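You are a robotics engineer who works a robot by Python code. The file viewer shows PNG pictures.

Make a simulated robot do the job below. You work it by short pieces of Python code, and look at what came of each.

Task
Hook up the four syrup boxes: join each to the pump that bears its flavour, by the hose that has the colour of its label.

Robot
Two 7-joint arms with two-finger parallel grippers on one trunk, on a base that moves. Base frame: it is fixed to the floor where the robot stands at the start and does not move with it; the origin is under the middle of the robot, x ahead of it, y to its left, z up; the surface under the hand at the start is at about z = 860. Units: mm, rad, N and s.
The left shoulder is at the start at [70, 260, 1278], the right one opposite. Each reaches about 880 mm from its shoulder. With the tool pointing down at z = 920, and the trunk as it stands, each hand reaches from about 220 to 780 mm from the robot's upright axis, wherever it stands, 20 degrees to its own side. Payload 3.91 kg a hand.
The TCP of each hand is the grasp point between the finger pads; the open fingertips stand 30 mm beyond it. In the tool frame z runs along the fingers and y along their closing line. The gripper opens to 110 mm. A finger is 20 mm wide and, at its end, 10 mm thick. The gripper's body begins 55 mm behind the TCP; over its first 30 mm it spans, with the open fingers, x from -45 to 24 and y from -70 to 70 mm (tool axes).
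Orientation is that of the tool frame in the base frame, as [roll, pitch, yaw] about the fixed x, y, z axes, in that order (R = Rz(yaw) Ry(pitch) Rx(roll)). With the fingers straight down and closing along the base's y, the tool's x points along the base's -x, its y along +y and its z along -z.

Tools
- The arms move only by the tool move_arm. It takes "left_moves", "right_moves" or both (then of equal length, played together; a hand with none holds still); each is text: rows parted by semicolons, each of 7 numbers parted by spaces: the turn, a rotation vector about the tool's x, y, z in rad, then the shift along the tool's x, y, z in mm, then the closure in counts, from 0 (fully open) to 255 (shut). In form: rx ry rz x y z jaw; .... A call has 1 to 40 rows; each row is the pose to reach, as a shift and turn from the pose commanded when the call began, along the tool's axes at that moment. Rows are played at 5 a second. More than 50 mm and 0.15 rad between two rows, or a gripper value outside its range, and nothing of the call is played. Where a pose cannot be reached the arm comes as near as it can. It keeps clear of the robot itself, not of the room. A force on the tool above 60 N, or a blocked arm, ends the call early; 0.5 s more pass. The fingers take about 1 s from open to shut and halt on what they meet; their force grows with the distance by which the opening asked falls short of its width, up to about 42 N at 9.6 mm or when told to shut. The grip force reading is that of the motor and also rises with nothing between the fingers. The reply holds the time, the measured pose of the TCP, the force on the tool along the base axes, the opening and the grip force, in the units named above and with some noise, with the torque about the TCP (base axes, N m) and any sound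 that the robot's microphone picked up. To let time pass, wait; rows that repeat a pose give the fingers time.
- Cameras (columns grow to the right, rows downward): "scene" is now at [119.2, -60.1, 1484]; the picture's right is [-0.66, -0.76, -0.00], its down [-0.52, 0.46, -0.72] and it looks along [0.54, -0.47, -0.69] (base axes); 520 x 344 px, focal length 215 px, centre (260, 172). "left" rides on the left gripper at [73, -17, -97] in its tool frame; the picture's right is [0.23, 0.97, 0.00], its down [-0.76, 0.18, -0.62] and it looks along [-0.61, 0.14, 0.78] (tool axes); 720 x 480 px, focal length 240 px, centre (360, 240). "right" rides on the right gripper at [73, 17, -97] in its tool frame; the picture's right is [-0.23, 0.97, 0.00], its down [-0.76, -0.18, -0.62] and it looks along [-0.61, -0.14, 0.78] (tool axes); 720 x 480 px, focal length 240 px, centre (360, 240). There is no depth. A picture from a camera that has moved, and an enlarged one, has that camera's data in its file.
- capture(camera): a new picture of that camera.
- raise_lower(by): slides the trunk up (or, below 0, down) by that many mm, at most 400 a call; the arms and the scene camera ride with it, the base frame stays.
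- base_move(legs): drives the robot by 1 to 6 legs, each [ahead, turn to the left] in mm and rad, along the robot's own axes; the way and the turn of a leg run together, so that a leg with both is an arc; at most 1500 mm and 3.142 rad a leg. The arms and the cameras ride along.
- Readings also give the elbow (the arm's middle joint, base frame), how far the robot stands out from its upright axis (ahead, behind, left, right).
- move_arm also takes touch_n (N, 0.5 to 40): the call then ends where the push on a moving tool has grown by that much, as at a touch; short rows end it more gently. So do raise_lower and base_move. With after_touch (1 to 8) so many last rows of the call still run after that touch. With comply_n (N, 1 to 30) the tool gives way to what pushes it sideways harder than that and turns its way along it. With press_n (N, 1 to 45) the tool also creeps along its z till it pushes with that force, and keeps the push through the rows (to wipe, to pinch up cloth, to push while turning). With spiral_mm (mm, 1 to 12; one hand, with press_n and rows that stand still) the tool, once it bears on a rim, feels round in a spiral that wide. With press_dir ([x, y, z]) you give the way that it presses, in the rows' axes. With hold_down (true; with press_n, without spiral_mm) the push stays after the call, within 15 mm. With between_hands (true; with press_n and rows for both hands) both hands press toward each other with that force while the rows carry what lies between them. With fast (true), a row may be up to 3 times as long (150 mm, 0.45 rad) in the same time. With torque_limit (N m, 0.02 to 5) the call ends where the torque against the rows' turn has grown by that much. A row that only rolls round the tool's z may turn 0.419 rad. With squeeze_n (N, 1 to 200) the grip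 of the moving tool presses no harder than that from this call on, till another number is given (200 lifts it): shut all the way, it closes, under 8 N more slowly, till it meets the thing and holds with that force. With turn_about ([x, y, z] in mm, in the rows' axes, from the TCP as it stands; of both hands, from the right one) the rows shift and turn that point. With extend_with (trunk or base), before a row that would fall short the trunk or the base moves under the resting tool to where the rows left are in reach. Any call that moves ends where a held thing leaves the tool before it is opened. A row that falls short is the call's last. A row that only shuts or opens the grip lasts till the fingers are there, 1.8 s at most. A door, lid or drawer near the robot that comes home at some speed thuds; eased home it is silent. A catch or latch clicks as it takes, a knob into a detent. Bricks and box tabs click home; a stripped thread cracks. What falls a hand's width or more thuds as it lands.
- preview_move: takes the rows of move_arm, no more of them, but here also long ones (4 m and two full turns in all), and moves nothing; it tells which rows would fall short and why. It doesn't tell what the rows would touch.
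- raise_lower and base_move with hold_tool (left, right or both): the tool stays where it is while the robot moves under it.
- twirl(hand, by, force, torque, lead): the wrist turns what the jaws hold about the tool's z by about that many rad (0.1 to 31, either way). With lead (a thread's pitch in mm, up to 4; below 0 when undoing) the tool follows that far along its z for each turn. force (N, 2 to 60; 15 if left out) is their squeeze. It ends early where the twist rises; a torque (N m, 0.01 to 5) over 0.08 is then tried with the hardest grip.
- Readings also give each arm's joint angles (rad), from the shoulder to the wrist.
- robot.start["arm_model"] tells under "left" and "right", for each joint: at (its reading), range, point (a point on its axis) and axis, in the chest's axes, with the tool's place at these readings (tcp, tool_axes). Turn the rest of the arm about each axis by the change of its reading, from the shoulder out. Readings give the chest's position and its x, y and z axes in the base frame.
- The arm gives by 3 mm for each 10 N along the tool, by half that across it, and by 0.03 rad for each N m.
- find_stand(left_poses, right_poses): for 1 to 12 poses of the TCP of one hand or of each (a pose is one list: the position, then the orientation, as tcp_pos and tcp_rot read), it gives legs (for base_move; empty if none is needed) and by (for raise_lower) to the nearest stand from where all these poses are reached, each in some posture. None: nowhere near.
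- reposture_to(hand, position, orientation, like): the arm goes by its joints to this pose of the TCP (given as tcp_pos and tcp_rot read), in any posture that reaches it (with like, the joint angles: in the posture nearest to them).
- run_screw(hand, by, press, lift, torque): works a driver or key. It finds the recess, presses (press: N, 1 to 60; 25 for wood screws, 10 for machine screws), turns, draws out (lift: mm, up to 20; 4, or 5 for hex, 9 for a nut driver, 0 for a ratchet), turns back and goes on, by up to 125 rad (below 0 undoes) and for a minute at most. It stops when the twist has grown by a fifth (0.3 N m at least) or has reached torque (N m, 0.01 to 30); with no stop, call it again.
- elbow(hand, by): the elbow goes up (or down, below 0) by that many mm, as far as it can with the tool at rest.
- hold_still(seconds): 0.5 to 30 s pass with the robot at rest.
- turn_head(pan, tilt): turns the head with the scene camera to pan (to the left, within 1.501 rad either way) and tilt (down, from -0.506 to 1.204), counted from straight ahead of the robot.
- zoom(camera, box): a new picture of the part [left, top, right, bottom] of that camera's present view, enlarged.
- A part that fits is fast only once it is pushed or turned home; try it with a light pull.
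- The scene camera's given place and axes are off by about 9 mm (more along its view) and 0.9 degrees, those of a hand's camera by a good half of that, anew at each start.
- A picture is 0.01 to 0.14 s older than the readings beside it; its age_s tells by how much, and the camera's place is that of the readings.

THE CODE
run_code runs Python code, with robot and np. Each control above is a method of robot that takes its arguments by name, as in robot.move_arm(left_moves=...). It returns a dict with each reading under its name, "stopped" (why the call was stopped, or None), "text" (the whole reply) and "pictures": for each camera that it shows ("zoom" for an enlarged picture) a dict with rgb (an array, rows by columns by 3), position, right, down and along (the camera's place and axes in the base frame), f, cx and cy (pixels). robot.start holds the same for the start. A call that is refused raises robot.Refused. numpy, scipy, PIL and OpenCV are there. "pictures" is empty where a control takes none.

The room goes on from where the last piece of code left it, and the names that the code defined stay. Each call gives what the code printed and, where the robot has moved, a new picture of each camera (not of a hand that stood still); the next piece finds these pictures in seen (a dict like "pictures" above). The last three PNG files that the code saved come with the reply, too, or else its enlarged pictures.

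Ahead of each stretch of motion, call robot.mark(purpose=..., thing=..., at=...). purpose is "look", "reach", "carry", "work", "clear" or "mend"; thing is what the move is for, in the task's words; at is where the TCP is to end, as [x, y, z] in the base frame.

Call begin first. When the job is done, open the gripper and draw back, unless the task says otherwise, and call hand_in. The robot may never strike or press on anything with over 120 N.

Request:
begin()

```text
The code runs in /workdir/runs/start0.
t: 0.0
left_tcp_pos: [531.9, -13.4, 1149.5]
left_tcp_rot: [-3.142, -0.001, -3.141]
left_force: [0.1, -0.7, -0.2]
left_torque: [0.0, 0.04, 0.02]
left_finger_gap: 110.1
left_finger_force: 0.0
left_joint angles: [2.26, -0.171, -2.281, 1.473, -0.778, 0.749, -3.009]
left_elbow: [370.3, 172.5, 1498.2]
right_tcp_pos: [283.1, -358.5, 1403.8]
right_tcp_rot: [3.138, 0.005, 3.139]
right_force: [0.5, 0.4, -0.4]
right_torque: [-0.03, 0.01, 0.0]
right_finger_gap: 110.0
right_finger_force: 0.0
right_joint angles: [0.154, 2.56, 0.56, 2.079, -1.459, 1.178, 2.389]
right_elbow: [47.5, -453.3, 1603.7]
trunk travel left (down, up): [-788.0, 152.0]
robot x, y, heading: [2.1, -2.2, 0.001]
stands out: [580.0, 284.0, 326.0, 534.0]
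chest position: [0.2, 0.3, 1277.5]
chest axes: [[1.0, 0.0, -0.0001], [0.0, 1.0, 0.0002], [0.0001, -0.0002, 1.0]]
head pan, tilt: [-0.714, 0.768]
at 0 s; pictures: scene, right, left
```

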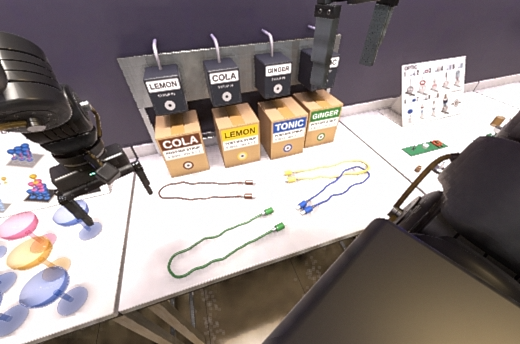

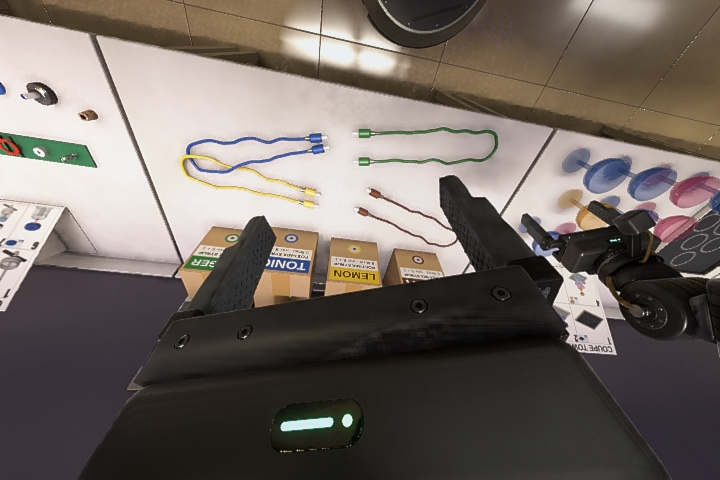

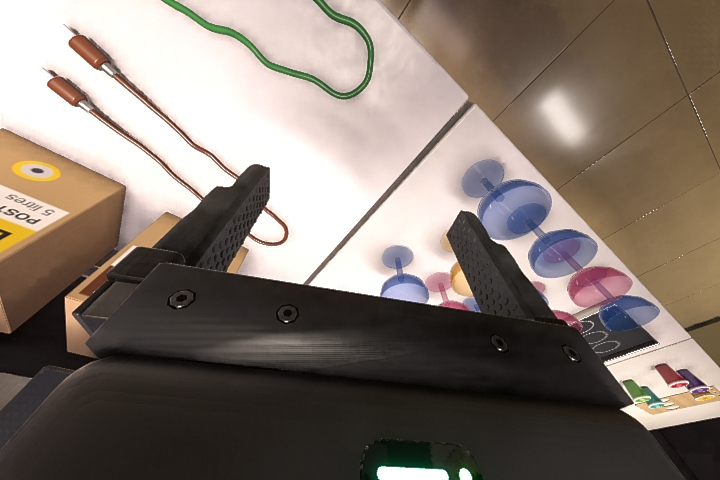

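```python
import os, json
from PIL import Image
print(os.listdir('.'))
print(robot.start.keys())
print(robot.start['text'])
print(robot.start['arm_model'])
for k,p in robot.start['pictures'].items():
    print(k,{a:b for a,b in p.items() if a!='rgb'})
z1=robot.zoom(camera='scene',box=[130,20,250,180])
z2=robot.zoom(camera='scene',box=[240,10,360,170])
z3=robot.zoom(camera='scene',box=[150,150,380,290])
print(z1['text']); print({a:b for a,b in z1['pictures']['zoom'].items() if a!='rgb'}, z1['pictures']['zoom']['rgb'].shape)
```

```text
['now.json', '.link', '.new', '.mark', '.shown', 'printed.txt', 'pics']
dict_keys(['stopped', 'text', 't', 'left_tcp_pos', 'left_tcp_rot', 'left_force', 'left_torque', 'left_finger_gap', 'left_finger_force', 'left_joint angles', 'left_elbow', 'right_tcp_pos', 'right_tcp_rot', 'right_force', 'right_torque', 'right_finger_gap', 'right_finger_force', 'right_joint angles', 'right_elbow', 'trunk travel left (down, up)', 'robot x, y, heading', 'stands out', 'chest position', 'chest axes', 'head pan, tilt', 'pictures', 'arm_model'])
t: 0.0
left_tcp_pos: [531.9, -13.4, 1149.5]
left_tcp_rot: [-3.142, -0.001, -3.141]
left_force: [0.1, -0.7, -0.2]
left_torque: [0.0, 0.04, 0.02]
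left_finger_gap: 110.1
left_finger_force: 0.0
left_joint angles: [2.26, -0.171, -2.281, 1.473, -0.778, 0.749, -3.009]
left_elbow: [370.3, 172.5, 1498.2]
right_tcp_pos: [283.1, -358.5, 1403.8]
right_tcp_rot: [3.138, 0.005, 3.139]
right_force: [0.5, 0.4, -0.4]
right_torque: [-0.03, 0.01, 0.0]
right_finger_gap: 110.0
right_finger_force: 0.0
right_joint angles: [0.154, 2.56, 0.56, 2.079, -1.459, 1.178, 2.389]
right_elbow: [47.5, -453.3, 1603.7]
trunk travel left (down, up): [-788.0, 152.0]
robot x, y, heading: [2.1, -2.2, 0.001]
stands out: [580.0, 284.0, 326.0, 534.0]
chest position: [0.2, 0.3, 1277.5]
chest axes: [[1.0, 0.0, -0.0001], [0.0, 1.0, 0.0002], [0.0001, -0.0002, 1.0]]
head pan, tilt: [-0.714, 0.768]
{'left': {'at': [2.2595, -0.17174, -2.28149, 1.47219, -0.77842, 0.74892, -3.0093], 'range': [[-1.15192, 2.96706], [-0.40143, 2.56563], [-2.56563, 2.56563], [0.03491, 2.51327], [-1.46608, 1.46608], [-2.00713, 2.00713], [-3.00197, 3.00197]], 'point': [[69.8, 188.0, 0.0], [69.8, 260.4, 0.0], [156.2, 241.0, 71.1], [367.4, 172.6, 218.9], [480.0, -6.8, 119.0], [532.3, -13.7, 62.2], [532.3, -13.7, 7.2]], 'axis': [[0.0, -1.0, 0.0002], [-0.6356, 0.0001, 0.772], [-0.7606, 0.1708, -0.6263], [0.5678, 0.6427, -0.5144], [-0.726, 0.0964, -0.6809], [0.1318, 0.9913, -0.0001], [0.0, 0.0002, 1.0]], 'slides': [False, False, False, False, False, False, False], 'tcp': [532.3, -13.8, -127.8], 'tool_axes': [[-1.0, -0.0002, 0.0], [-0.0002, 1.0, -0.0002], [0.0, -0.0002, -1.0]]}, 'right': {'at': [0.15376, 2.56005, 0.56008, 2.07939, -1.45997, 1.1788, 2.38988], 'range': [[-1.15192, 2.96706], [-0.40143, 2.56563], [-2.56563, 2.56563], [0.03491, 2.51327], [-1.46608, 1.46608], [-2.00713, 2.00713], [-3.00197, 3.00197]], 'point': [[69.8, -187.6, 0.1], [69.8, -259.9, 0.1], [55.3, -322.3, 93.9], [45.9, -454.0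, 325.6], [229.5, -310.1, 345.7], [282.0, -359.0, 316.2], [282.2, -358.9, 261.2]], 'axis': [[0.0, -1.0, 0.0002], [-0.9882, 0.0, -0.1533], [-0.1281, -0.5492, 0.8258], [-0.5964, 0.708, 0.3783], [0.274, -0.2634, 0.9249], [0.6839, 0.7296, 0.0052], [0.0051, 0.0023, -1.0]], 'slides': [False, False, False, False, False, False, False], 'tcp': [282.9, -358.6, 126.2], 'tool_axes': [[-1.0, 0.0014, -0.0051], [0.0013, 1.0, 0.0024], [0.0051, 0.0023, -1.0]]}}
scene {'position': array([ 119.2,  -60.1, 1484. ]), 'right': array([-6.553e-01, -7.554e-01, -1.000e-04]), 'down': array([-0.5244,  0.455 , -0.7197]), 'along': array([ 0.5437, -0.4716, -0.6943]), 'f': 214.7, 'cx': 260.0, 'cy': 172.0, 'age_s': 0.049}
right {'position': array([ 210.1, -340.8, 1500. ]), 'right': array([0.2296, 0.9732, 0.0048]), 'down': array([ 0.7585, -0.182 ,  0.6259]), 'along': array([ 0.61  , -0.14  , -0.7799]), 'f': 240.3, 'cx': 360.0, 'cy': 240.0, 'age_s': 0.029}
left {'position': array([ 458.7,  -29.9, 1247.2]), 'right': array([-0.2276,  0.9737,  0.0012]), 'down': array([0.7615, 0.1773, 0.6235]), 'along': array([ 0.6069,  0.1428, -0.7819]), 'f': 240.3, 'cx': 360.0, 'cy': 240.0, 'age_s': 0.041}
2.15 times; it has an f, cx and cy of its own
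{'position': array([ 119.2,  -60.1, 1484. ]), 'right': array([-6.553e-01, -7.554e-01, -1.000e-04]), 'down': array([-0.5244,  0.455 , -0.7197]), 'along': array([ 0.5437, -0.4716, -0.6943]), 'f': 461.7, 'cx': 410.5, 'cy': 326.8, 'age_s': 0.049} (344, 520, 3)
at 0 s; pictures: 002_zoom.png, 003_zoom.png, 004_zoom.png
```

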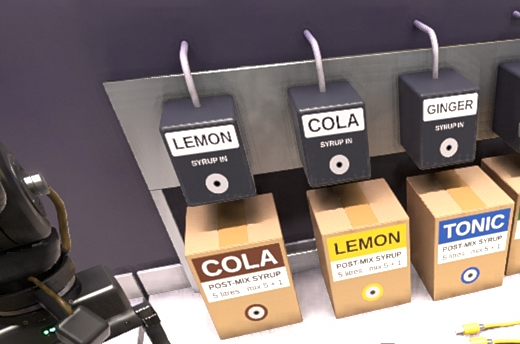

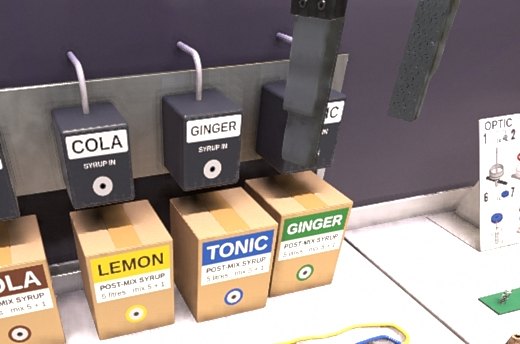

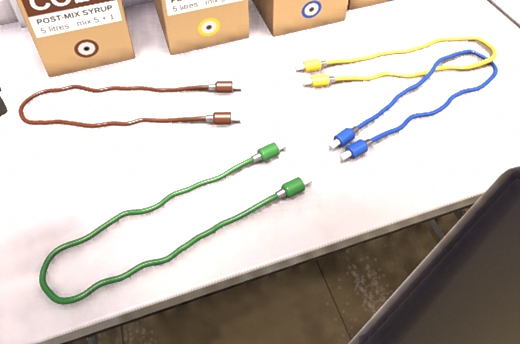

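```python
print(os.listdir('pics'))
Z={}
def zoom(cam,box,name=None):
    z=robot.zoom(camera=cam,box=box); p=z['pictures']['zoom']
    if name: Z[name]=p
    return p
zoom('right',[270,110,400,220],'r_plugs')
zoom('left',[20,10,160,130],'l_brown')
zoom('right',[170,110,290,210],'r_cross')
print({k:(v['rgb'].shape,v['f'],v['cx'],v['cy']) for k,v in Z.items()})
```

```text
['001_scene.png', '001_right.png', '004_zoom.png', '000_scene.png', '003_zoom.json', '000_left.json', '001_right.json', '000_left.png', '002_zoom.json', '000_scene.json', '000_right.png', '001_left.png', '001_left.json', '004_zoom.json', '003_zoom.png', '002_zoom.png', '001_scene.json', '000_right.json']
{'r_plugs': ((480, 720, 3), 1048.7, 469.1, 567.3), 'l_brown': ((480, 720, 3), 961.4, 1440.0, 920.0), 'r_cross': ((480, 720, 3), 1153.6, 984.0, 624.0)}
at 0 s; pictures: 005_zoom.png, 006_zoom.png, 007_zoom.png
```

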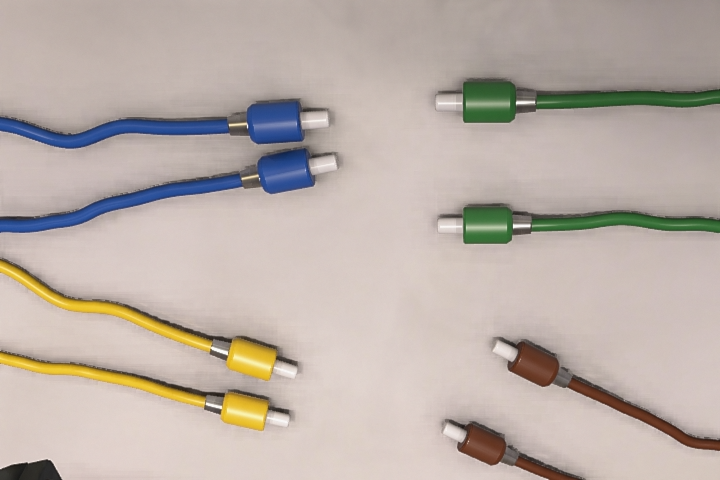

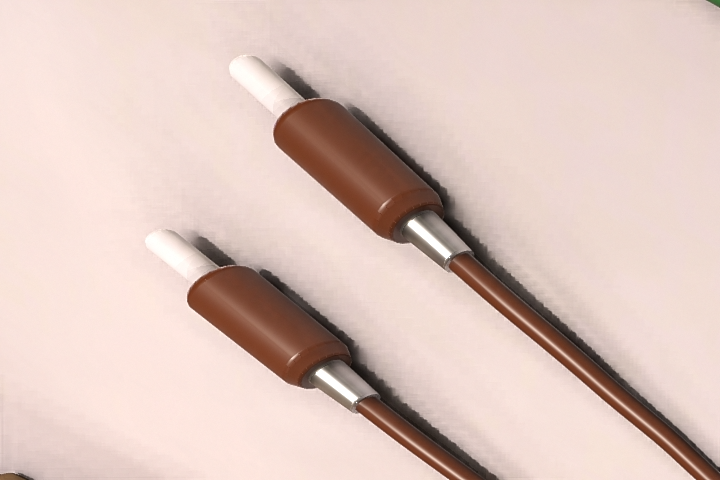

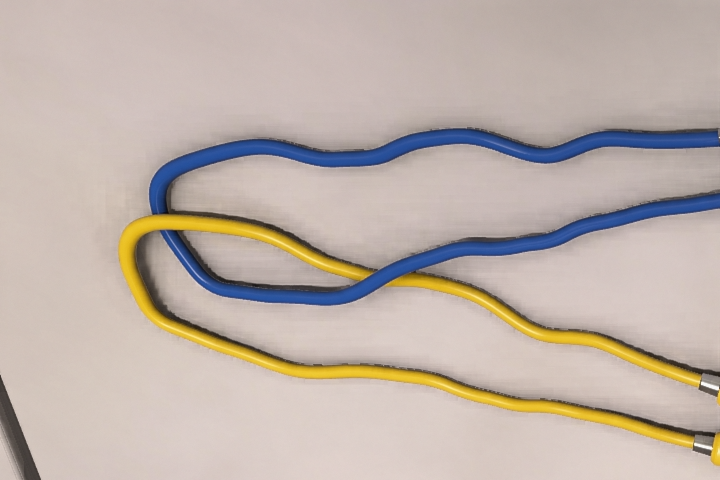

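```python
zoom('scene',[150,70,240,130],'s_p12')
zoom('scene',[250,50,340,110],'s_p34')
zoom('scene',[160,125,260,185],'s_b12')
```

```text
at 0 s; pictures: 008_zoom.png, 009_zoom.png, 010_zoom.png
```

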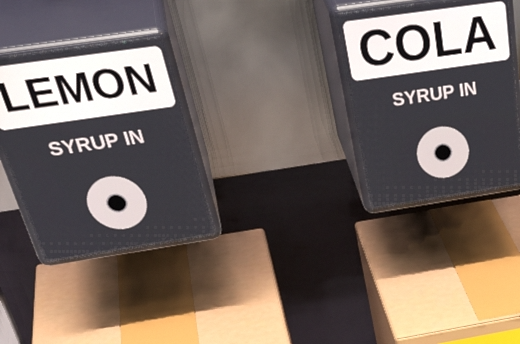

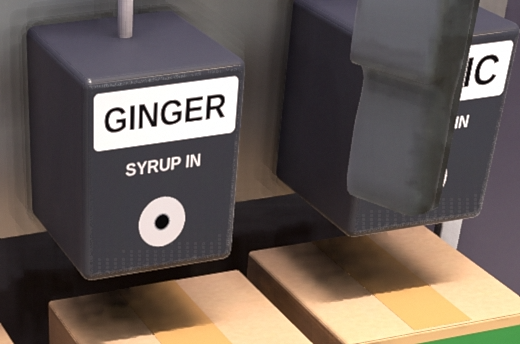

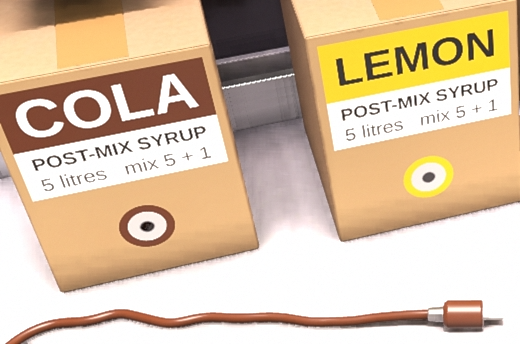

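```python
zoom('scene',[260,105,350,165],'s_b34')
zoom('right',[200,215,320,295],'r_b34')
zoom('right',[325,225,445,305],'r_b12')
```

```text
at 0 s; pictures: 011_zoom.png, 012_zoom.png, 013_zoom.png
```

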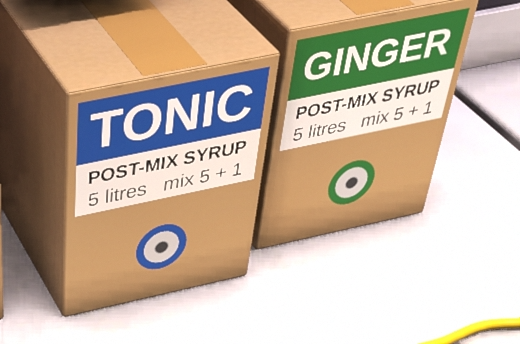

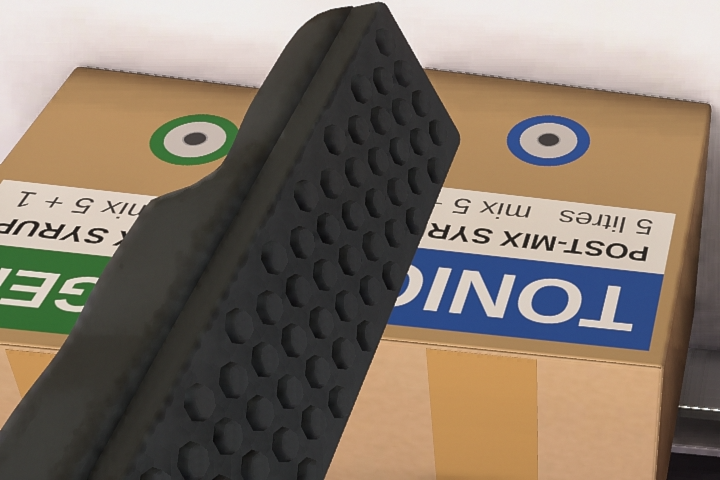

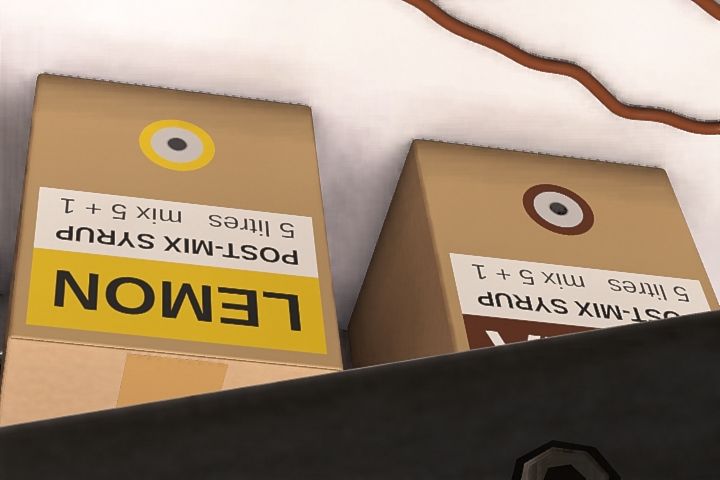

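```python
zoom('scene',[220,172,310,238],'s_pl1')
zoom('scene',[270,160,360,220],'s_pl2')
zoom('left',[0,130,120,210],'l_b2')
```

```text
at 0 s; pictures: 014_zoom.png, 015_zoom.png, 016_zoom.png
```

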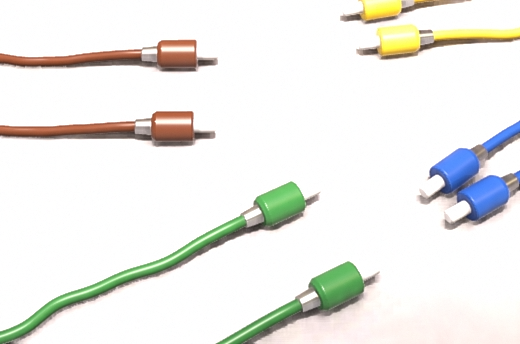

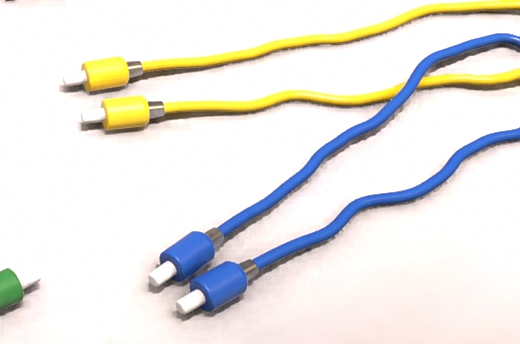

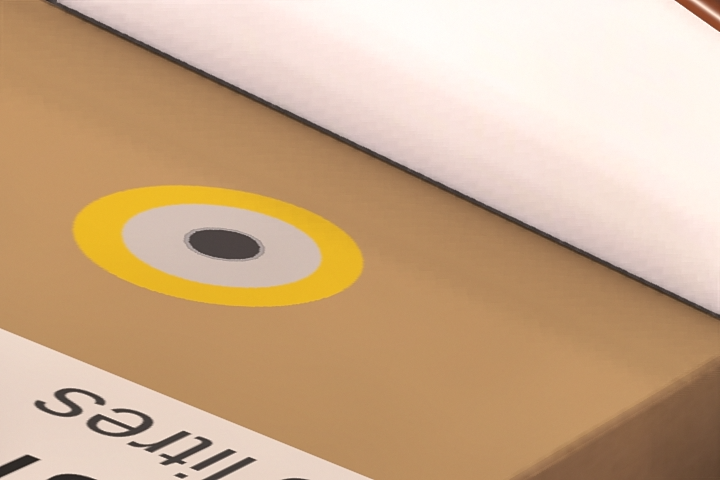

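```python
from scipy.spatial.transform import Rotation as Rot
np.set_printoptions(precision=2,suppress=True,linewidth=160)
def ray(p,u,v):
    d=p['along']+p['right']*(u-p['cx'])/p['f']+p['down']*(v-p['cy'])/p['f']
    return np.array(p['position'],float), d/np.linalg.norm(d)
def tri(*rays):
    A=np.zeros((3,3));b=np.zeros(3)
    for o,d in rays:
        M=np.eye(3)-np.outer(d,d);A+=M;b+=M@o
    x=np.linalg.solve(A,b)
    return x,[round(float(np.linalg.norm((np.eye(3)-np.outer(d,d))@(x-o))),1) for o,d in rays]
def onz(r,z):
    o,d=r;return o+d*(z-o[2])/d[2]
def proj(p,X):
    d=np.array(X)-p['position'];z=d@p['along']
    return np.array([p['cx']+p['f']*(d@p['right'])/z,p['cy']+p['f']*(d@p['down'])/z])
R_=lambda n,u,v:ray(Z[n],u,v)
print('cola box',tri(R_('s_b12',147,226),R_('r_b12',558,209)))
print('lemon box',tri(R_('s_b12',429,177),R_('r_b12',177,144),R_('l_b2',224,244)))
print('lemon box',tri(R_('r_b12',177,144),R_('l_b2',224,244)))
print('tonic box',tri(R_('s_b34',161,247),R_('r_b34',548,140)))
print('ginger box',tri(R_('s_b34',351,182),R_('r_b34',195,138)))
print('cola corners',tri(R_('s_b12',62,292),R_('r_b12',666,169)),tri(R_('s_b12',259,247),R_('r_b12',414,139)))
print('lemon corners',tri(R_('s_b12',342,241),R_('r_b12',311,105)))
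print('tonic corners',tri(R_('s_b34',64,316),R_('r_b34',711,103)), tri(R_('s_b34',68,93),R_('r_b34',662,367)))
print('ginger corners',tri(R_('s_b34',424,212),R_('r_b34',78,67)))
print('brown near',tri(R_('s_pl1',173,126),R_('r_plugs',534,363),R_('l_brown',357,168)))
print('brown far',tri(R_('s_pl1',177,54),R_('r_plugs',482,443),R_('l_brown',268,325)))
print('brown near RL',tri(R_('r_plugs',534,363),R_('l_brown',357,168)))
print('brown far RL',tri(R_('r_plugs',482,443),R_('l_brown',268,325)))
print('green near',tri(R_('s_pl1',337,285),R_('r_plugs',489,101)))
print('green far',tri(R_('s_pl1',280,203),R_('r_plugs',488,224)))
print('blue near',tri(R_('s_pl2',219,287),R_('r_plugs',275,121)))
print('blue far',tri(R_('s_pl2',188,255),R_('r_plugs',286,171)))
print('yel near',tri(R_('s_pl2',125,113),R_('r_plugs',252,358)))
print('yel far',tri(R_('s_pl2',105,75),R_('r_plugs',244,411)))
```

```text
cola box (array([ 834.72, -272.87,  871.15]), [3.7, 3.7])
lemon box (array([ 713.71, -475.29,  891.97]), [5.1, 4.1, 1.8])
lemon box (array([ 713.91, -475.55,  895.28]), [1.7, 1.7])
tonic box (array([ 631.48, -669.55,  880.62]), [3.2, 3.2])
ginger box (array([ 585.42, -854.28,  882.42]), [2.3, 2.3])
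cola corners (array([ 866.4 , -198.14,  819.91]), [4.1, 4.1]) (array([ 800.78, -349.28,  824.5 ]), [3.8, 3.8])
lemon corners (array([ 756.1 , -405.58,  828.52]), [3.7, 3.7])
tonic corners (array([ 660.74, -592.88,  832.44]), [3.5, 3.5]) (array([ 661.38, -588.43, 1038.2 ]), [2.8, 2.8])
ginger corners (array([ 554.08, -932.66,  831.65]), [3.5, 3.5])
brown near (array([ 545.66, -370.88,  852.48]), [2.5, 6.1, 3.8])
brown far (array([ 600.98, -419.84,  851.99]), [3.5, 5.2, 2.6])
brown near RL (array([ 545.87, -370.82,  854.75]), [4.9, 4.9])
brown far RL (array([ 601.05, -420.1 ,  854.67]), [3.7, 3.7])
green near (array([ 376.35, -366.91,  849.51]), [4.1, 4.1])
green far (array([ 448.23, -383.43,  848.38]), [3.9, 3.9])
blue near (array([ 359.2 , -493.14,  846.63]), [3.6, 3.6])
blue far (array([ 387.74, -496.02,  848.97]), [3.7, 3.7])
yel near (array([ 503.66, -562.1 ,  844.98]), [3.5, 3.5])
yel far (array([ 544.49, -584.61,  839.13]), [3.7, 3.7])
at 0 s; pictures: none, as the robot has not moved
```

```python
from scipy.optimize import least_squares
import cv2
for k in ['scene','left','right']: Z['0'+k]=robot.start['pictures'][k]
def camof(n):
    return CAM[n]
CAM={n:('scene' if n.startswith('s_') or n=='0scene' else 'left' if n.startswith('l_') or n=='0left' else 'right') for n in Z}
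DELTA={c:np.zeros(6) for c in ['scene','left','right']}
def corr(p,d):
    Rm=np.array([p['right'],p['down'],p['along']],float).T
    U,_,Vt=np.linalg.svd(Rm);Rm=U@Vt
    pos=np.array(p['position'],float)+Rm@d[:3]
    R2=Rm@Rot.from_rotvec(d[3:]).as_matrix()
    return dict(position=pos,right=R2[:,0],down=R2[:,1],along=R2[:,2],f=p['f'],cx=p['cx'],cy=p['cy'])
def C(n): return corr(Z[n],DELTA[CAM[n]])
OBS={
'box_cola':[('s_b12',147,226),('r_b12',558,209)],
'box_lemon':[('s_b12',429,177),('r_b12',177,144),('l_b2',224,244)],
'box_tonic':[('s_b34',161,247),('r_b34',548,140)],
'box_ginger':[('s_b34',351,182),('r_b34',195,138)],
'T_colaL':[('s_b12',62,292),('r_b12',666,169)],
'T_colaR':[('s_b12',259,247),('r_b12',414,139)],
'T_lemonL':[('s_b12',342,241),('r_b12',311,105)],
'T_tonicL':[('s_b34',64,316),('r_b34',711,103)],
'tonicTop':[('s_b34',68,93),('r_b34',662,367)],
'T_gingerR':[('s_b34',424,212),('r_b34',78,67)],
'P_br1':[('s_pl1',173,126),('r_plugs',534,363),('l_brown',357,168)],
'P_br2':[('s_pl1',177,54),('r_plugs',482,443),('l_brown',268,325)],
'P_g1':[('s_pl1',337,285),('r_plugs',489,101)],
'P_g2':[('s_pl1',280,203),('r_plugs',488,224)],
'P_b1':[('s_pl2',219,287),('r_plugs',275,121)],
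'P_b2':[('s_pl2',188,255),('r_plugs',286,171)],
'P_y1':[('s_pl2',125,113),('r_plugs',252,358)],
'P_y2':[('s_pl2',105,75),('r_plugs',244,411)],
}
def BA(OBS,zt=(860,6)):
    names=list(OBS); cams=['scene','left','right']
    X0=[tri(*[ray(C(n),u,v) for n,u,v in OBS[k]])[0] for k in names]
    x0=np.concatenate([DELTA[c] for c in cams]+[[zt[0]]]+X0)
    def f(x):
        D={c:x[6*i:6*i+6] for i,c in enumerate(cams)}; z=x[18]; X=x[19:].reshape(-1,3)
        r=[(z-zt[0])/zt[1]]
        for c in cams:
            s=1 if c=='scene' else .55
            r+=list(D[c][:3]/(np.array([5,5,8])*s))+list(D[c][3:]/(0.009*s))
        cc={}
        for k,Xk in zip(names,X):
            for n,u,v in OBS[k]:
                if n not in cc: cc[n]=corr(Z[n],D[CAM[n]])
                r+=list((proj(cc[n],Xk)-[u,v])/1.5)
            if k.startswith('T_'): r.append((Xk[2]-z)/1.)
            if k.startswith('P_'): r.append((Xk[2]-z-10)/1.)
        return np.array(r)
    s=least_squares(f,x0,x_scale='jac')
    for i,c in enumerate(cams): DELTA[c]=s.x[6*i:6*i+6]
    print('rms',np.sqrt(np.mean(s.fun**2)),'zt',s.x[18]);print({c:(DELTA[c][:3],np.degrees(DELTA[c][3:])) for c in cams})
    return dict(zip(names,s.x[19:].reshape(-1,3))),s.x[18]
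PT,ZT=BA(OBS)
for k,v in PT.items(): print(k,v)
e=PT['T_colaL']-PT['T_colaR'];print(np.arctan2(-e[0],e[1]),np.linalg.norm(e))
e=PT['T_lemonL']-PT['T_tonicL'];print(np.arctan2(-e[0],e[1]),np.linalg.norm(e))
e=PT['T_colaL']-PT['T_gingerR'];print(np.arctan2(-e[0],e[1]),np.linalg.norm(e))
for uv in [(0,17),(95,33),(555,128),(720,164)]: print('edge',onz(ray(C('0right'),*uv),ZT))
zoom('right',[300,0,560,150],'r_floor');CAM['r_floor']='right'
zoom('scene',[0,30,180,240],'s_hand');CAM['s_hand']='scene'
zoom('scene',[60,220,340,344],'s_floor');CAM['s_floor']='scene'
```

```text
rms 0.4538694900105689 zt 856.9838293089332
{'scene': (array([-1.45,  1.74, -0.76]), array([ 0.48, -0.28,  0.42])), 'left': (array([-4.26,  0.71,  2.27]), array([ 0.07, -0.08, -0.1 ])), 'right': (array([ 2.74, -1.37, -6.73]), array([ 0.12,  0.49, -0.01]))}
box_cola [ 809.3  -263.22  901.03]
box_lemon [ 706.09 -463.6   906.41]
box_tonic [ 617.29 -647.8   904.19]
box_ginger [ 571.74 -824.84  906.7 ]
T_colaL [ 835.34 -191.26  856.77]
T_colaR [ 776.02 -336.47  856.88]
T_lemonL [ 736.03 -391.4   857.05]
T_tonicL [ 646.28 -573.74  857.11]
tonicTop [ 647.7  -571.75 1054.8 ]
T_gingerR [ 542.57 -900.24  857.07]
P_br1 [ 541.75 -361.38  866.74]
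P_br2 [ 595.75 -409.3   866.89]
P_g1 [ 372.21 -356.64  867.31]
P_g2 [ 442.14 -372.49  867.28]
P_b1 [ 354.94 -479.01  866.84]
P_b2 [ 383.4  -482.64  867.11]
P_y1 [ 494.95 -545.21  866.97]
P_y2 [ 531.74 -564.17  866.68]
-0.38779783572622384 156.86012652810052
-0.45739334113923213 203.23363263949224
-0.39161143343950683 767.0494237337994
edge [    3.22 -1005.35   856.98]
edge [  63.92 -847.05  856.98]
edge [472.57 116.45 856.98]
edge [681.03 596.4  856.98]
at 0 s; pictures: 017_zoom.png, 018_zoom.png, 019_zoom.png
```

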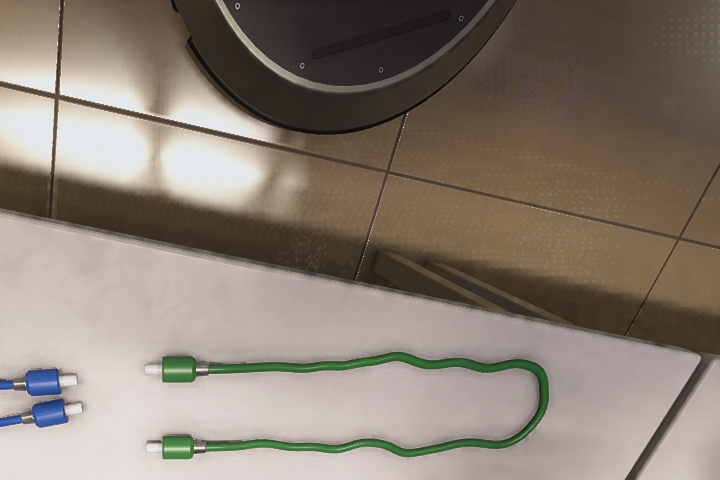

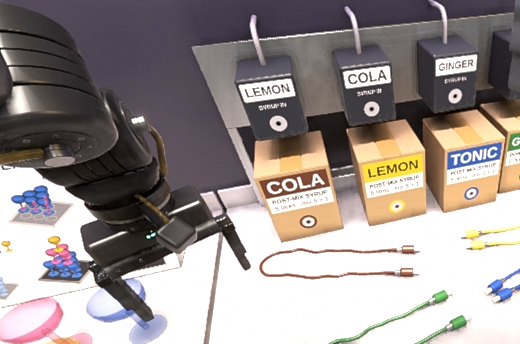

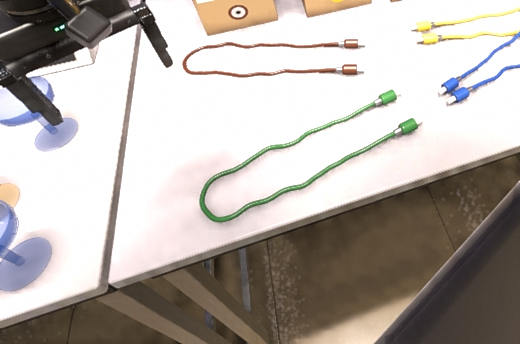

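```python
import matplotlib
TH=-0.397
EW=np.array([np.cos(TH),np.sin(TH),0]);EU=np.array([-np.sin(TH),np.cos(TH),0]);EZ=np.array([0,0,1.])
def T(X): X=np.array(X,float); return np.array([X@EU,X@EW,X[2]])
def B(u,w,z): return u*EU+w*EW+z*EZ
for k,v in PT.items(): print(k,T(v))
def ortho(p,z,u0=500,u1=-900,w0=1000,w1=350,s=1.0):
    us=np.arange(u0,u1,-s);ws=np.arange(w0,w1,-s)
    U,W=np.meshgrid(us,ws)
    X=U[...,None]*EU+W[...,None]*EW+z*EZ-p['position']
    zz=X@p['along']
    mx=(p['cx']+p['f']*(X@p['right'])/zz-.5).astype('f4');my=(p['cy']+p['f']*(X@p['down'])/zz-.5).astype('f4')
    mx[zz<=0]=-10
    im=cv2.remap(p['rgb'],mx,my,cv2.INTER_CUBIC)
    return im
def grid(im,u0,w0,s,step=100):
    im=im.copy()
    for u in range(-1500,1500,step):
        x=int((u0-u)/s)
        if 0<=x<im.shape[1]: cv2.line(im,(x,0),(x,im.shape[0]),(90,90,90),1);cv2.putText(im,str(u),(x+2,12),0,.4,(255,0,0),1)
    for w in range(0,1500,step):
        y=int((w0-w)/s)
        if 0<=y<im.shape[0]: cv2.line(im,(0,y),(im.shape[1],y),(90,90,90),1);cv2.putText(im,str(w),(2,y-2),0,.4,(255,0,0),1)
    return im
def Cr(n):
    p=C(n);p['rgb']=Z[n]['rgb'];return p
Image.fromarray(grid(ortho(Cr('0right'),ZT+4),500,1000,1)).save('o1.png')
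Image.fromarray(grid(ortho(Cr('0scene'),ZT+4),500,1000,1)).save('o2.png')
# pumps: intersect with assumed planes
def onw(r,w):
    o,d=r;return o+d*(w-o@EW)/(d@EW)
for w in (850,880,910,940):
    print(w,[T(onw(ray(C(n),u,v),w)) for n,u,v in [('s_p12',117,203),('s_p12',443,152),('s_p34',162,221)]])
```

```text
Traceback (most recent call last):
  File "code8", line 1, in <module>
    import matplotlib
ModuleNotFoundError: No module named 'matplotlib'
at 0 s; pictures: none, as the robot has not moved
```

```python
TH=-0.397
EW=np.array([np.cos(TH),np.sin(TH),0]);EU=np.array([-np.sin(TH),np.cos(TH),0]);EZ=np.array([0,0,1.])
def T(X): X=np.array(X,float); return np.array([X@EU,X@EW,X[2]])
def B(u,w,z): return u*EU+w*EW+z*EZ
for k,v in PT.items(): print(k,T(v))
def ortho(p,z,u0=500,u1=-900,w0=1000,w1=350,s=1.0):
    us=np.arange(u0,u1,-s);ws=np.arange(w0,w1,-s)
    U,W=np.meshgrid(us,ws)
    X=U[...,None]*EU+W[...,None]*EW+z*EZ-p['position']
    zz=X@p['along']
    mx=(p['cx']+p['f']*(X@p['right'])/zz-.5).astype('f4');my=(p['cy']+p['f']*(X@p['down'])/zz-.5).astype('f4')
    mx[zz<=0]=-10
    im=cv2.remap(p['rgb'],mx,my,cv2.INTER_CUBIC)
    return im
def grid(im,u0,w0,s,step=100):
    im=im.copy()
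    for u in range(-1500,1500,step):
        x=int((u0-u)/s)
        if 0<=x<im.shape[1]: cv2.line(im,(x,0),(x,im.shape[0]),(90,90,90),1);cv2.putText(im,str(u),(x+2,12),0,.4,(255,0,0),1)
    for w in range(0,1500,step):
        y=int((w0-w)/s)
        if 0<=y<im.shape[0]: cv2.line(im,(0,y),(im.shape[1],y),(90,90,90),1);cv2.putText(im,str(w),(2,y-2),0,.4,(255,0,0),1)
    return im
def Cr(n):
    p=C(n);p['rgb']=Z[n]['rgb'];return p
Image.fromarray(grid(ortho(Cr('0right'),ZT+4),500,1000,1)).save('o1.png')
Image.fromarray(grid(ortho(Cr('0scene'),ZT+4),500,1000,1)).save('o2.png')
def onw(r,w):
    o,d=r;return o+d*(w-o@EW)/(d@EW)
for w in (790,820,850,880,910,940):
    print(w,[T(onw(ray(C(n),u,v),w)) for n,u,v in [('s_p12',117,203),('s_p12',443,152),('s_p34',162,221)]])
```

```text
box_cola [ 70.17 848.13 901.03]
box_lemon [-154.53  830.43  906.41]
box_tonic [-358.74  819.75  904.19]
box_ginger [-539.62  846.2   906.7 ]
T_colaL [146.61 844.32 856.77]
T_colaR [-10.25 845.76 856.88]
T_lemonL [-76.37 830.12 857.05]
T_tonicL [-279.23  817.85  857.11]
tonicTop [-276.85  818.4  1054.8 ]
T_gingerR [-620.43  848.45  857.07]
P_br1 [-123.8   639.35  866.74]
P_br2 [-147.12  707.67  866.89]
P_g1 [-184.99  481.16  867.31]
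P_g2 [-172.56  551.77  867.28]
P_b1 [-304.52  512.54  866.84]
P_b2 [-296.86  540.19  867.11]
P_y1 [-311.43  667.27  866.97]
P_y2 [-314.69  708.52  866.68]
790 [array([  61.31,  790.  , 1187.99]), array([-111.85,  790.  , 1189.73]), array([-285.16,  790.  , 1191.45])]
820 [array([  64.44,  820.  , 1174.52]), array([-116.61,  820.  , 1176.34]), array([-297.83,  820.  , 1178.14])]
850 [array([  67.57,  850.  , 1161.06]), array([-121.37,  850.  , 1162.96]), array([-310.49,  850.  , 1164.84])]
880 [array([  70.71,  880.  , 1147.6 ]), array([-126.13,  880.  , 1149.58]), array([-323.15,  880.  , 1151.53])]
910 [array([  73.84,  910.  , 1134.14]), array([-130.89,  910.  , 1136.2 ]), array([-335.81,  910.  , 1138.23])]
940 [array([  76.97,  940.  , 1120.68]), array([-135.66,  940.  , 1122.81]), array([-348.48,  940.  , 1124.92])]
at 0 s; pictures: o1.png, o2.png
```

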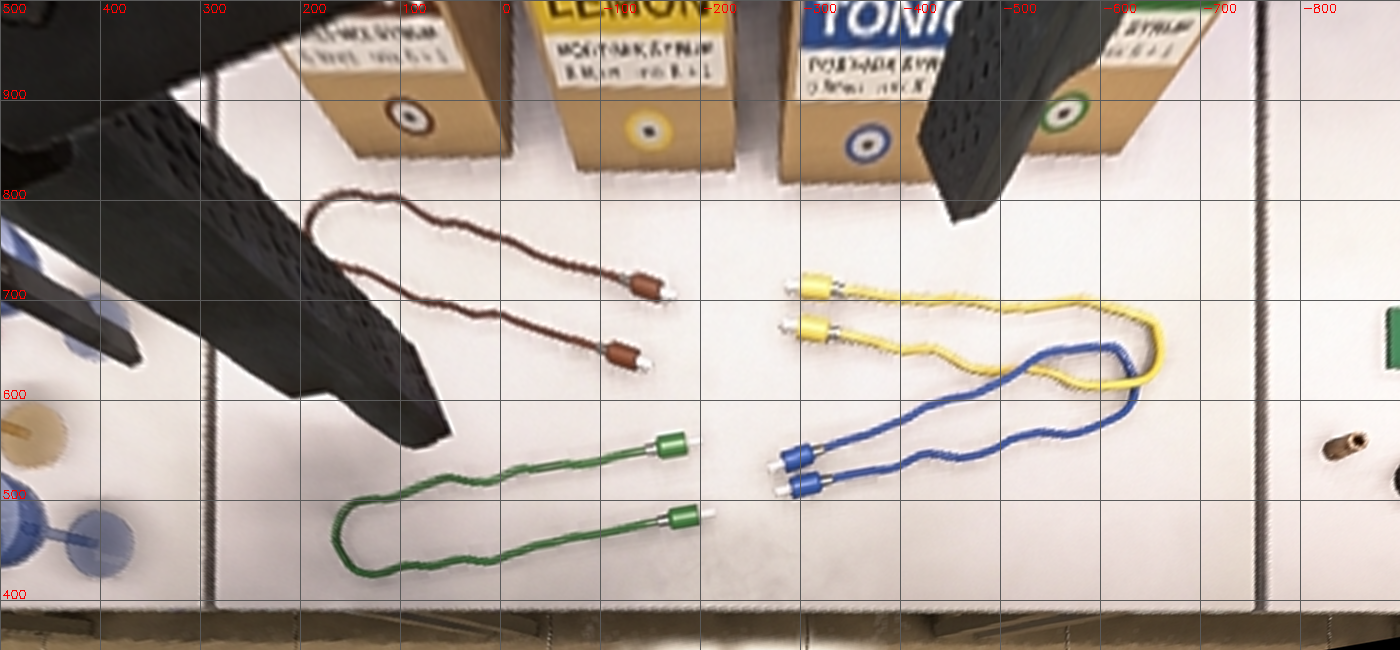

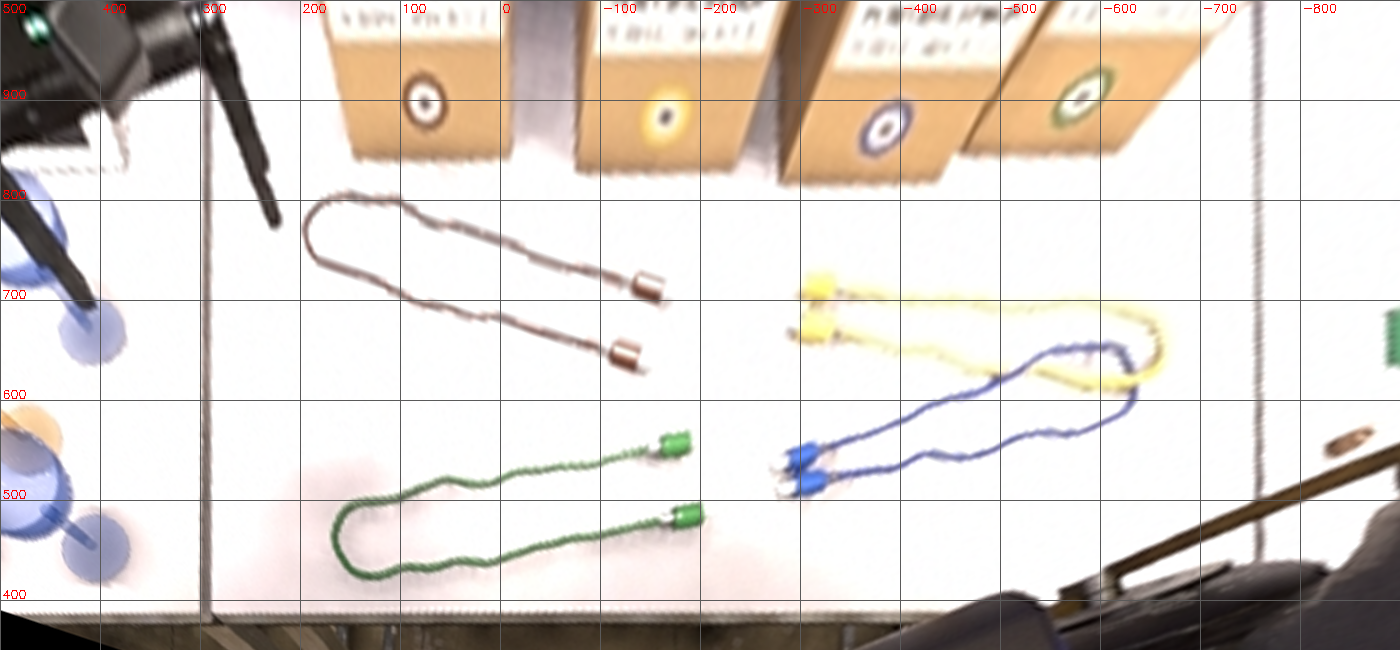

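```python
AM=robot.start['arm_model']
def rodr(a,t):
    K=np.array([[0,-a[2],a[1]],[a[2],0,-a[0]],[-a[1],a[0],0]]);return np.eye(3)+np.sin(t)*K+(1-np.cos(t))*K@K
MOD={}
for h in AM:
    m=AM[h];ax=np.array(m['axis']);ax/=np.linalg.norm(ax,axis=1)[:,None]
    MOD[h]=dict(q0=np.array(m['at']),pt=np.array(m['point']),ax=ax,tcp=np.array(m['tcp']),R=np.array(m['tool_axes']).T,rng=np.array(m['range']))
def fk(h,q,full=False):
    m=MOD[h];R=np.eye(3);t=np.zeros(3);P=[];A=[]
    for i in range(7):
        P.append(R@m['pt'][i]+t);A.append(R@m['ax'][i])
        Ri=rodr(m['ax'][i],q[i]-m['q0'][i]);ti=m['pt'][i]-Ri@m['pt'][i]
        t=R@ti+t;R=R@Ri
    p=R@m['tcp']+t;Rt=R@m['R']
    return (p,Rt,np.array(P),np.array(A)) if full else (p,Rt)
def ik(h,p,R,q,it=60,center=0.02):
    m=MOD[h];q=q.copy();lo,hi=m['rng'][:,0],m['rng'][:,1];mid=(lo+hi)/2;hw=(hi-lo)/2
    for k in range(it):
        pp,RR,P,A=fk(h,q,True)
        e=np.r_[(p-pp)/300,Rot.from_matrix(R@RR.T).as_rotvec()]
        J=np.vstack([np.cross(A,pp-P).T/300,A.T])
        s=(q-mid)/hw
        Wi=np.diag(np.clip(1.02-s**4,0.02,1))
        Jp=Wi@J.T@np.linalg.inv(J@Wi@J.T+1e-4*np.eye(6))
        dq=Jp@e
        if k<it-8: dq+=(np.eye(7)-Jp@J)@(-center*10*s**5)
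        n=np.abs(dq).max()
        if n>.3:dq*=.3/n
        q=np.clip(q+dq,lo,hi)
    pp,RR=fk(h,q)
    err=np.linalg.norm(p-pp)+300*np.linalg.norm(Rot.from_matrix(R@RR.T).as_rotvec())
    return q,err,np.min(np.minimum(q-lo,hi-q))
def toolR(d,a,roll=0):
    # plug direction d (horizontal unit, base), tilt a, camera behind
    d=np.array(d,float);d/=np.linalg.norm(d);up=EZ-d*(d@EZ);up/=np.linalg.norm(up);up=rodr(d,roll)@up
    z=np.sin(a)*d-np.cos(a)*up;x=-np.cos(a)*d-np.sin(a)*up
    return np.array([x,np.cross(z,x),z]).T
def dirT(psi): return np.cos(psi)*EW+np.sin(psi)*EU   # psi: left of the box normal
def inchest(stand,p,R):
    u,w,hd,zc=stand;Rc=rodr(EZ,TH+hd);return Rc.T@(p-B(u,w,zc)),Rc.T@R
A30=np.radians(32)
PLUG={'br2':(-147,708,-108),'br1':(-124,639,-108),'g1':(-185,481,-80),'g2':(-173,552,-83),'b1':(-304,512,100),'b2':(-297,540,107),'y1':(-311,667,81),'y2':(-315,708,85)}
PORT={'Bcola':(70,846,903),'Blemon':(-155,830,905),'Btonic':(-359,819,905),'Bginger':(-540,847,905),'Plemon':(73,915,1133),'Pcola':(-131,915,1133),'Pginger':(-335,915,1133),'Ptonic':(-539,915,1133)}
def poses():
    o={}
    for k,(u,w,ps) in PLUG.items():
        d=dirT(np.radians(ps));o[k]=(B(u,w,ZT+33)-14*d,toolR(d,A30))
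    for k,(u,w,z) in PORT.items():
        o[k]=(B(u,w-28,z+23),toolR(EW,A30))
    return o
PO=poses()
rng=np.random.default_rng(0)
QS={'left':np.array([0.6,0.4,-0.3,1.2,0,0,0.]),'right':np.array([0.6,0.4,0.3,1.2,0,0,0.])}
def best(h,stand,p,R,n=4):
    pc,Rc=inchest(stand,p,R);b=None
    for i in range(n):
        q0=MOD[h]['q0'] if i==0 else QS[h] if i==1 else rng.uniform(MOD[h]['rng'][:,0],MOD[h]['rng'][:,1])*.8
        q,e,mg=ik(h,pc,Rc,q0)
        sc=mg if e<1 else -e
        if b is None or sc>b[0]:b=(sc,q)
    return b
import time;t=time.time()
stand=(-235,80,0,1278)
for k,(p,R) in PO.items():
    l=best('left',stand,p,R);r=best('right',stand,p,R)
    print(k,'L',round(l[0],2),l[1],'R',round(r[0],2),r[1])
print(time.time()-t)
print(fk('left',np.array([0,0,0,0.035,0,0,0]),True))
```

```text
br2 L 0.45 [ 1.39  0.14 -1.89  0.68 -1.02  0.68  0.37] R -223.03 [ 1.   -0.36 -0.62  0.38  0.05 -1.94  2.51]
br1 L 0.46 [ 1.34  0.42 -1.71  1.24 -1.01  0.37  0.54] R -327.65 [ 1.21 -0.4   2.57  0.07  0.17  1.72 -0.33]
g1 L 0.42 [ 1.08  0.57 -1.53  2.09 -0.95 -0.46  1.4 ] R -497.9 [ 2.97  2.57  2.15  2.23 -0.18 -2.01  2.36]
g2 L 0.53 [ 1.14  0.56 -1.5   1.84 -0.94 -0.24  1.2 ] R -754.65 [ 0.53 -0.4   0.03  1.37  1.47  0.35 -0.28]
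b1 L -124.6 [ 0.65 -0.4  -0.94  1.06  0.06 -2.01  2.59] R 0.53 [ 1.2   0.57 -1.6   1.87 -0.94 -0.08  0.99]
b2 L -264.51 [ 1.49 -0.4  -2.57  0.8  -1.39  0.73 -1.44] R 0.49 [ 1.25  0.5  -1.62  1.7  -0.97  0.06  0.83]
y1 L -140.15 [ 0.95 -0.4  -0.81  0.5   0.03 -1.85  2.2 ] R 0.52 [ 1.22  0.45 -1.5   1.38 -0.95  0.01  0.98]
y2 L -209.12 [ 0.99 -0.35 -0.77  0.41  0.07 -1.83  2.18] R 0.51 [ 1.28  0.35 -1.57  1.1  -0.96  0.19  0.81]
Bcola L 0.59 [ 0.76  0.19 -0.02  1.14 -0.71 -1.27  0.67] R -460.97 [ 1.16 -0.4  -0.44  0.15 -0.11 -1.19  1.11]
Blemon L 0.42 [ 1.2   0.11 -1.19  0.96 -1.04 -0.82  2.  ] R 0.08 [ 1.09 -0.33 -0.82  0.54 -0.41 -1.09  1.22]
Btonic L -76.74 [ 1.12 -0.4  -0.77  0.35 -0.19 -1.05  1.04] R 0.36 [ 1.12  0.22 -1.05  1.11 -1.1  -0.91  1.95]
Bginger L -453.09 [ 1.05 -0.4  -0.43  0.38  0.22 -1.3   0.8 ] R 0.54 [ 0.73  0.14  0.05  1.18 -0.54 -1.32  0.45]
Plemon L 0.54 [ 1.32  0.17  0.04  0.73 -0.93 -1.46  0.78] R -426.83 [ 1.42 -0.4  -0.09  0.39  0.1  -1.4   0.73]
Pcola L 0.27 [ 1.31 -0.13 -0.19  0.75 -0.47 -1.5   0.7 ] R -125.4 [ 1.62 -0.4  -0.19  0.05 -0.07 -1.17  0.63]
Pginger L -96.25 [ 1.54 -0.38 -0.4   0.25 -0.27 -1.27  0.84] R 0.22 [ 1.27 -0.18 -0.21  0.81 -0.05 -1.54  0.33]
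Ptonic L -409.42 [ 1.57 -0.4  -0.08  0.09 -0.07 -1.23  0.89] R 0.41 [ 1.21  0.07  0.1   0.94 -0.31 -1.6   0.19]
7.275313377380371
(array([  87.4 ,  260.03, -878.9 ]), array([[-1.  , -0.  ,  0.04],
       [-0.  ,  1.  , -0.  ],
       [-0.04, -0.  , -1.  ]]), array([[  69.8 ,  188.  ,    0.  ],
       [  69.81,  260.4 ,   -0.02],
       [  69.79,  260.37, -113.59],
       [ 100.79,  260.36, -378.48],
       [  77.95,  260.26, -611.55],
       [  80.71,  260.17, -689.02],
       [  82.65,  260.15, -743.98]]), array([[ 0.  , -1.  ,  0.  ],
       [ 1.  , -0.  ,  0.  ],
       [-0.  ,  0.  ,  1.  ],
       [-0.  , -1.  ,  0.  ],
       [ 1.  ,  0.  ,  0.04],
       [-0.  , -1.  ,  0.  ],
       [-0.04,  0.  ,  1.  ]]))
at 0 s; pictures: none, as the robot has not moved
```

```python
print('foot',T(onz(ray(C('r_floor'),380,255),0)),T(onz(ray(C('r_floor'),432,263),0)))
print('base rim',[T(onz(ray(C('r_floor'),*uv),100)) for uv in [(190,45),(330,133),(500,20)]])
A30=np.radians(33);PO=poses()
def best2(h,stand,p,R):
    pc,Rc=inchest(stand,p,R);b=None
    for q0 in (QS[h],np.array([1.2,0.5,-1.6,1.5,-0.9,0,1.0])):
        q,e,mg=ik(h,pc,Rc,q0,it=35)
        sc=mg if e<1 else -1
        if b is None or sc>b[0]:b=(sc,q)
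    return b
for zc in (1278,1350):
  for h,keys,hds in (('left',['br1','br2','g1','g2','b2','Bcola','Pcola','Plemon','Btonic','Bginger','Pginger'],(0.3,0,-.2,-.4,-.6,-.8)),('right',['b1','b2','y1','y2','Btonic','Ptonic','Bginger','Pginger','Blemon','Plemon','g2'],(-.3,0,.2,.4,.6,.8))):
    print(zc,h,keys)
    for hd in hds:
        print('   ',hd,[round(float(best2(h,(-235,100,hd,zc),*PO[k])[0]),2) for k in keys])
```

```text
foot [227.22 429.47   0.  ] [332.96 425.04   0.  ]
base rim [array([-197.17,  206.31,  100.  ]), array([ 51.34, 271.56, 100.  ]), array([264.64,  97.78, 100.  ])]
1278 left ['br1', 'br2', 'g1', 'g2', 'b2', 'Bcola', 'Pcola', 'Plemon', 'Btonic', 'Bginger', 'Pginger']
    0.3 [0.32, -1.0, 0.52, 0.52, -1.0, 0.44, -1.0, -1.0, -1.0, -1.0, -1.0]
    0 [0.47, 0.44, 0.36, 0.55, -1.0, 0.55, 0.24, 0.37, 0.02, -1.0, -1.0]
    -0.2 [0.5, 0.48, 0.2, 0.42, -1.0, 0.54, 0.21, 0.27, 0.32, -1.0, 0.23]
    -0.4 [0.56, 0.51, 0.07, 0.27, 0.14, 0.57, 0.18, 0.21, 0.42, -1.0, 0.2]
    -0.6 [0.57, 0.61, -1.0, 0.16, 0.18, 0.7, 0.13, 0.06, 0.3, 0.39, 0.08]
    -0.8 [0.49, 0.71, -1.0, 0.1, 0.19, 0.64, 0.03, 0.42, 0.22, 0.48, -1.0]
1278 right ['b1', 'b2', 'y1', 'y2', 'Btonic', 'Ptonic', 'Bginger', 'Pginger', 'Blemon', 'Plemon', 'g2']
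    -0.3 [0.49, 0.47, 0.42, 0.22, 0.21, -1.0, 0.43, -1.0, -1.0, -1.0, -1.0]
    0 [0.52, 0.51, 0.56, 0.54, 0.31, 0.33, 0.49, 0.22, 0.14, -1.0, -1.0]
    0.2 [0.4, 0.54, 0.6, 0.57, 0.45, 0.27, 0.51, 0.21, 0.42, -1.0, -1.0]
    0.4 [0.25, 0.38, 0.61, 0.64, 0.37, 0.21, 0.56, 0.18, 0.09, -1.0, 0.11]
    0.6 [0.14, 0.25, 0.49, 0.64, 0.33, 0.07, 0.71, 0.13, 0.0, 0.33, 0.15]
    0.8 [0.09, 0.18, 0.41, 0.54, 0.31, 0.42, 0.64, 0.03, 0.24, 0.29, 0.15]
1350 left ['br1', 'br2', 'g1', 'g2', 'b2', 'Bcola', 'Pcola', 'Plemon', 'Btonic', 'Bginger', 'Pginger']
    0.3 [0.2, -1.0, 0.57, 0.56, -1.0, 0.32, -1.0, -1.0, -1.0, -1.0, -1.0]
    0 [0.49, 0.5, 0.54, 0.63, -1.0, 0.69, 0.29, 0.51, -1.0, -1.0, -1.0]
    -0.2 [0.55, 0.51, 0.4, 0.59, -1.0, 0.72, 0.31, 0.31, 0.31, -1.0, 0.25]
    -0.4 [0.64, 0.58, 0.28, 0.46, 0.11, 0.78, 0.2, 0.28, 0.58, -1.0, 0.33]
    -0.6 [0.74, 0.72, 0.2, 0.35, 0.16, 0.83, 0.17, 0.21, 0.54, 0.31, 0.16]
    -0.8 [0.65, 0.87, 0.16, 0.29, 0.19, 0.71, 0.09, 0.48, 0.44, 0.68, 0.06]
1350 right ['b1', 'b2', 'y1', 'y2', 'Btonic', 'Ptonic', 'Bginger', 'Pginger', 'Blemon', 'Plemon', 'g2']
    -0.3 [0.51, 0.47, 0.33, 0.11, 0.16, -1.0, 0.32, -1.0, -1.0, -1.0, -1.0]
    0 [0.57, 0.54, 0.62, 0.58, 0.62, 0.45, 0.69, 0.29, 0.07, -1.0, -1.0]
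    0.2 [0.58, 0.6, 0.69, 0.64, 0.48, 0.31, 0.68, 0.32, 0.42, -1.0, -1.0]
    0.4 [0.45, 0.55, 0.77, 0.75, 0.54, 0.28, 0.78, 0.2, 0.57, -1.0, 0.09]
    0.6 [0.34, 0.45, 0.63, 0.8, 0.56, 0.21, 0.83, 0.17, 0.41, 0.34, 0.13]
    0.8 [0.29, 0.38, 0.55, 0.7, 0.48, 0.47, 0.71, 0.09, 0.17, 0.38, 0.15]
at 0 s; pictures: none, as the robot has not moved
```

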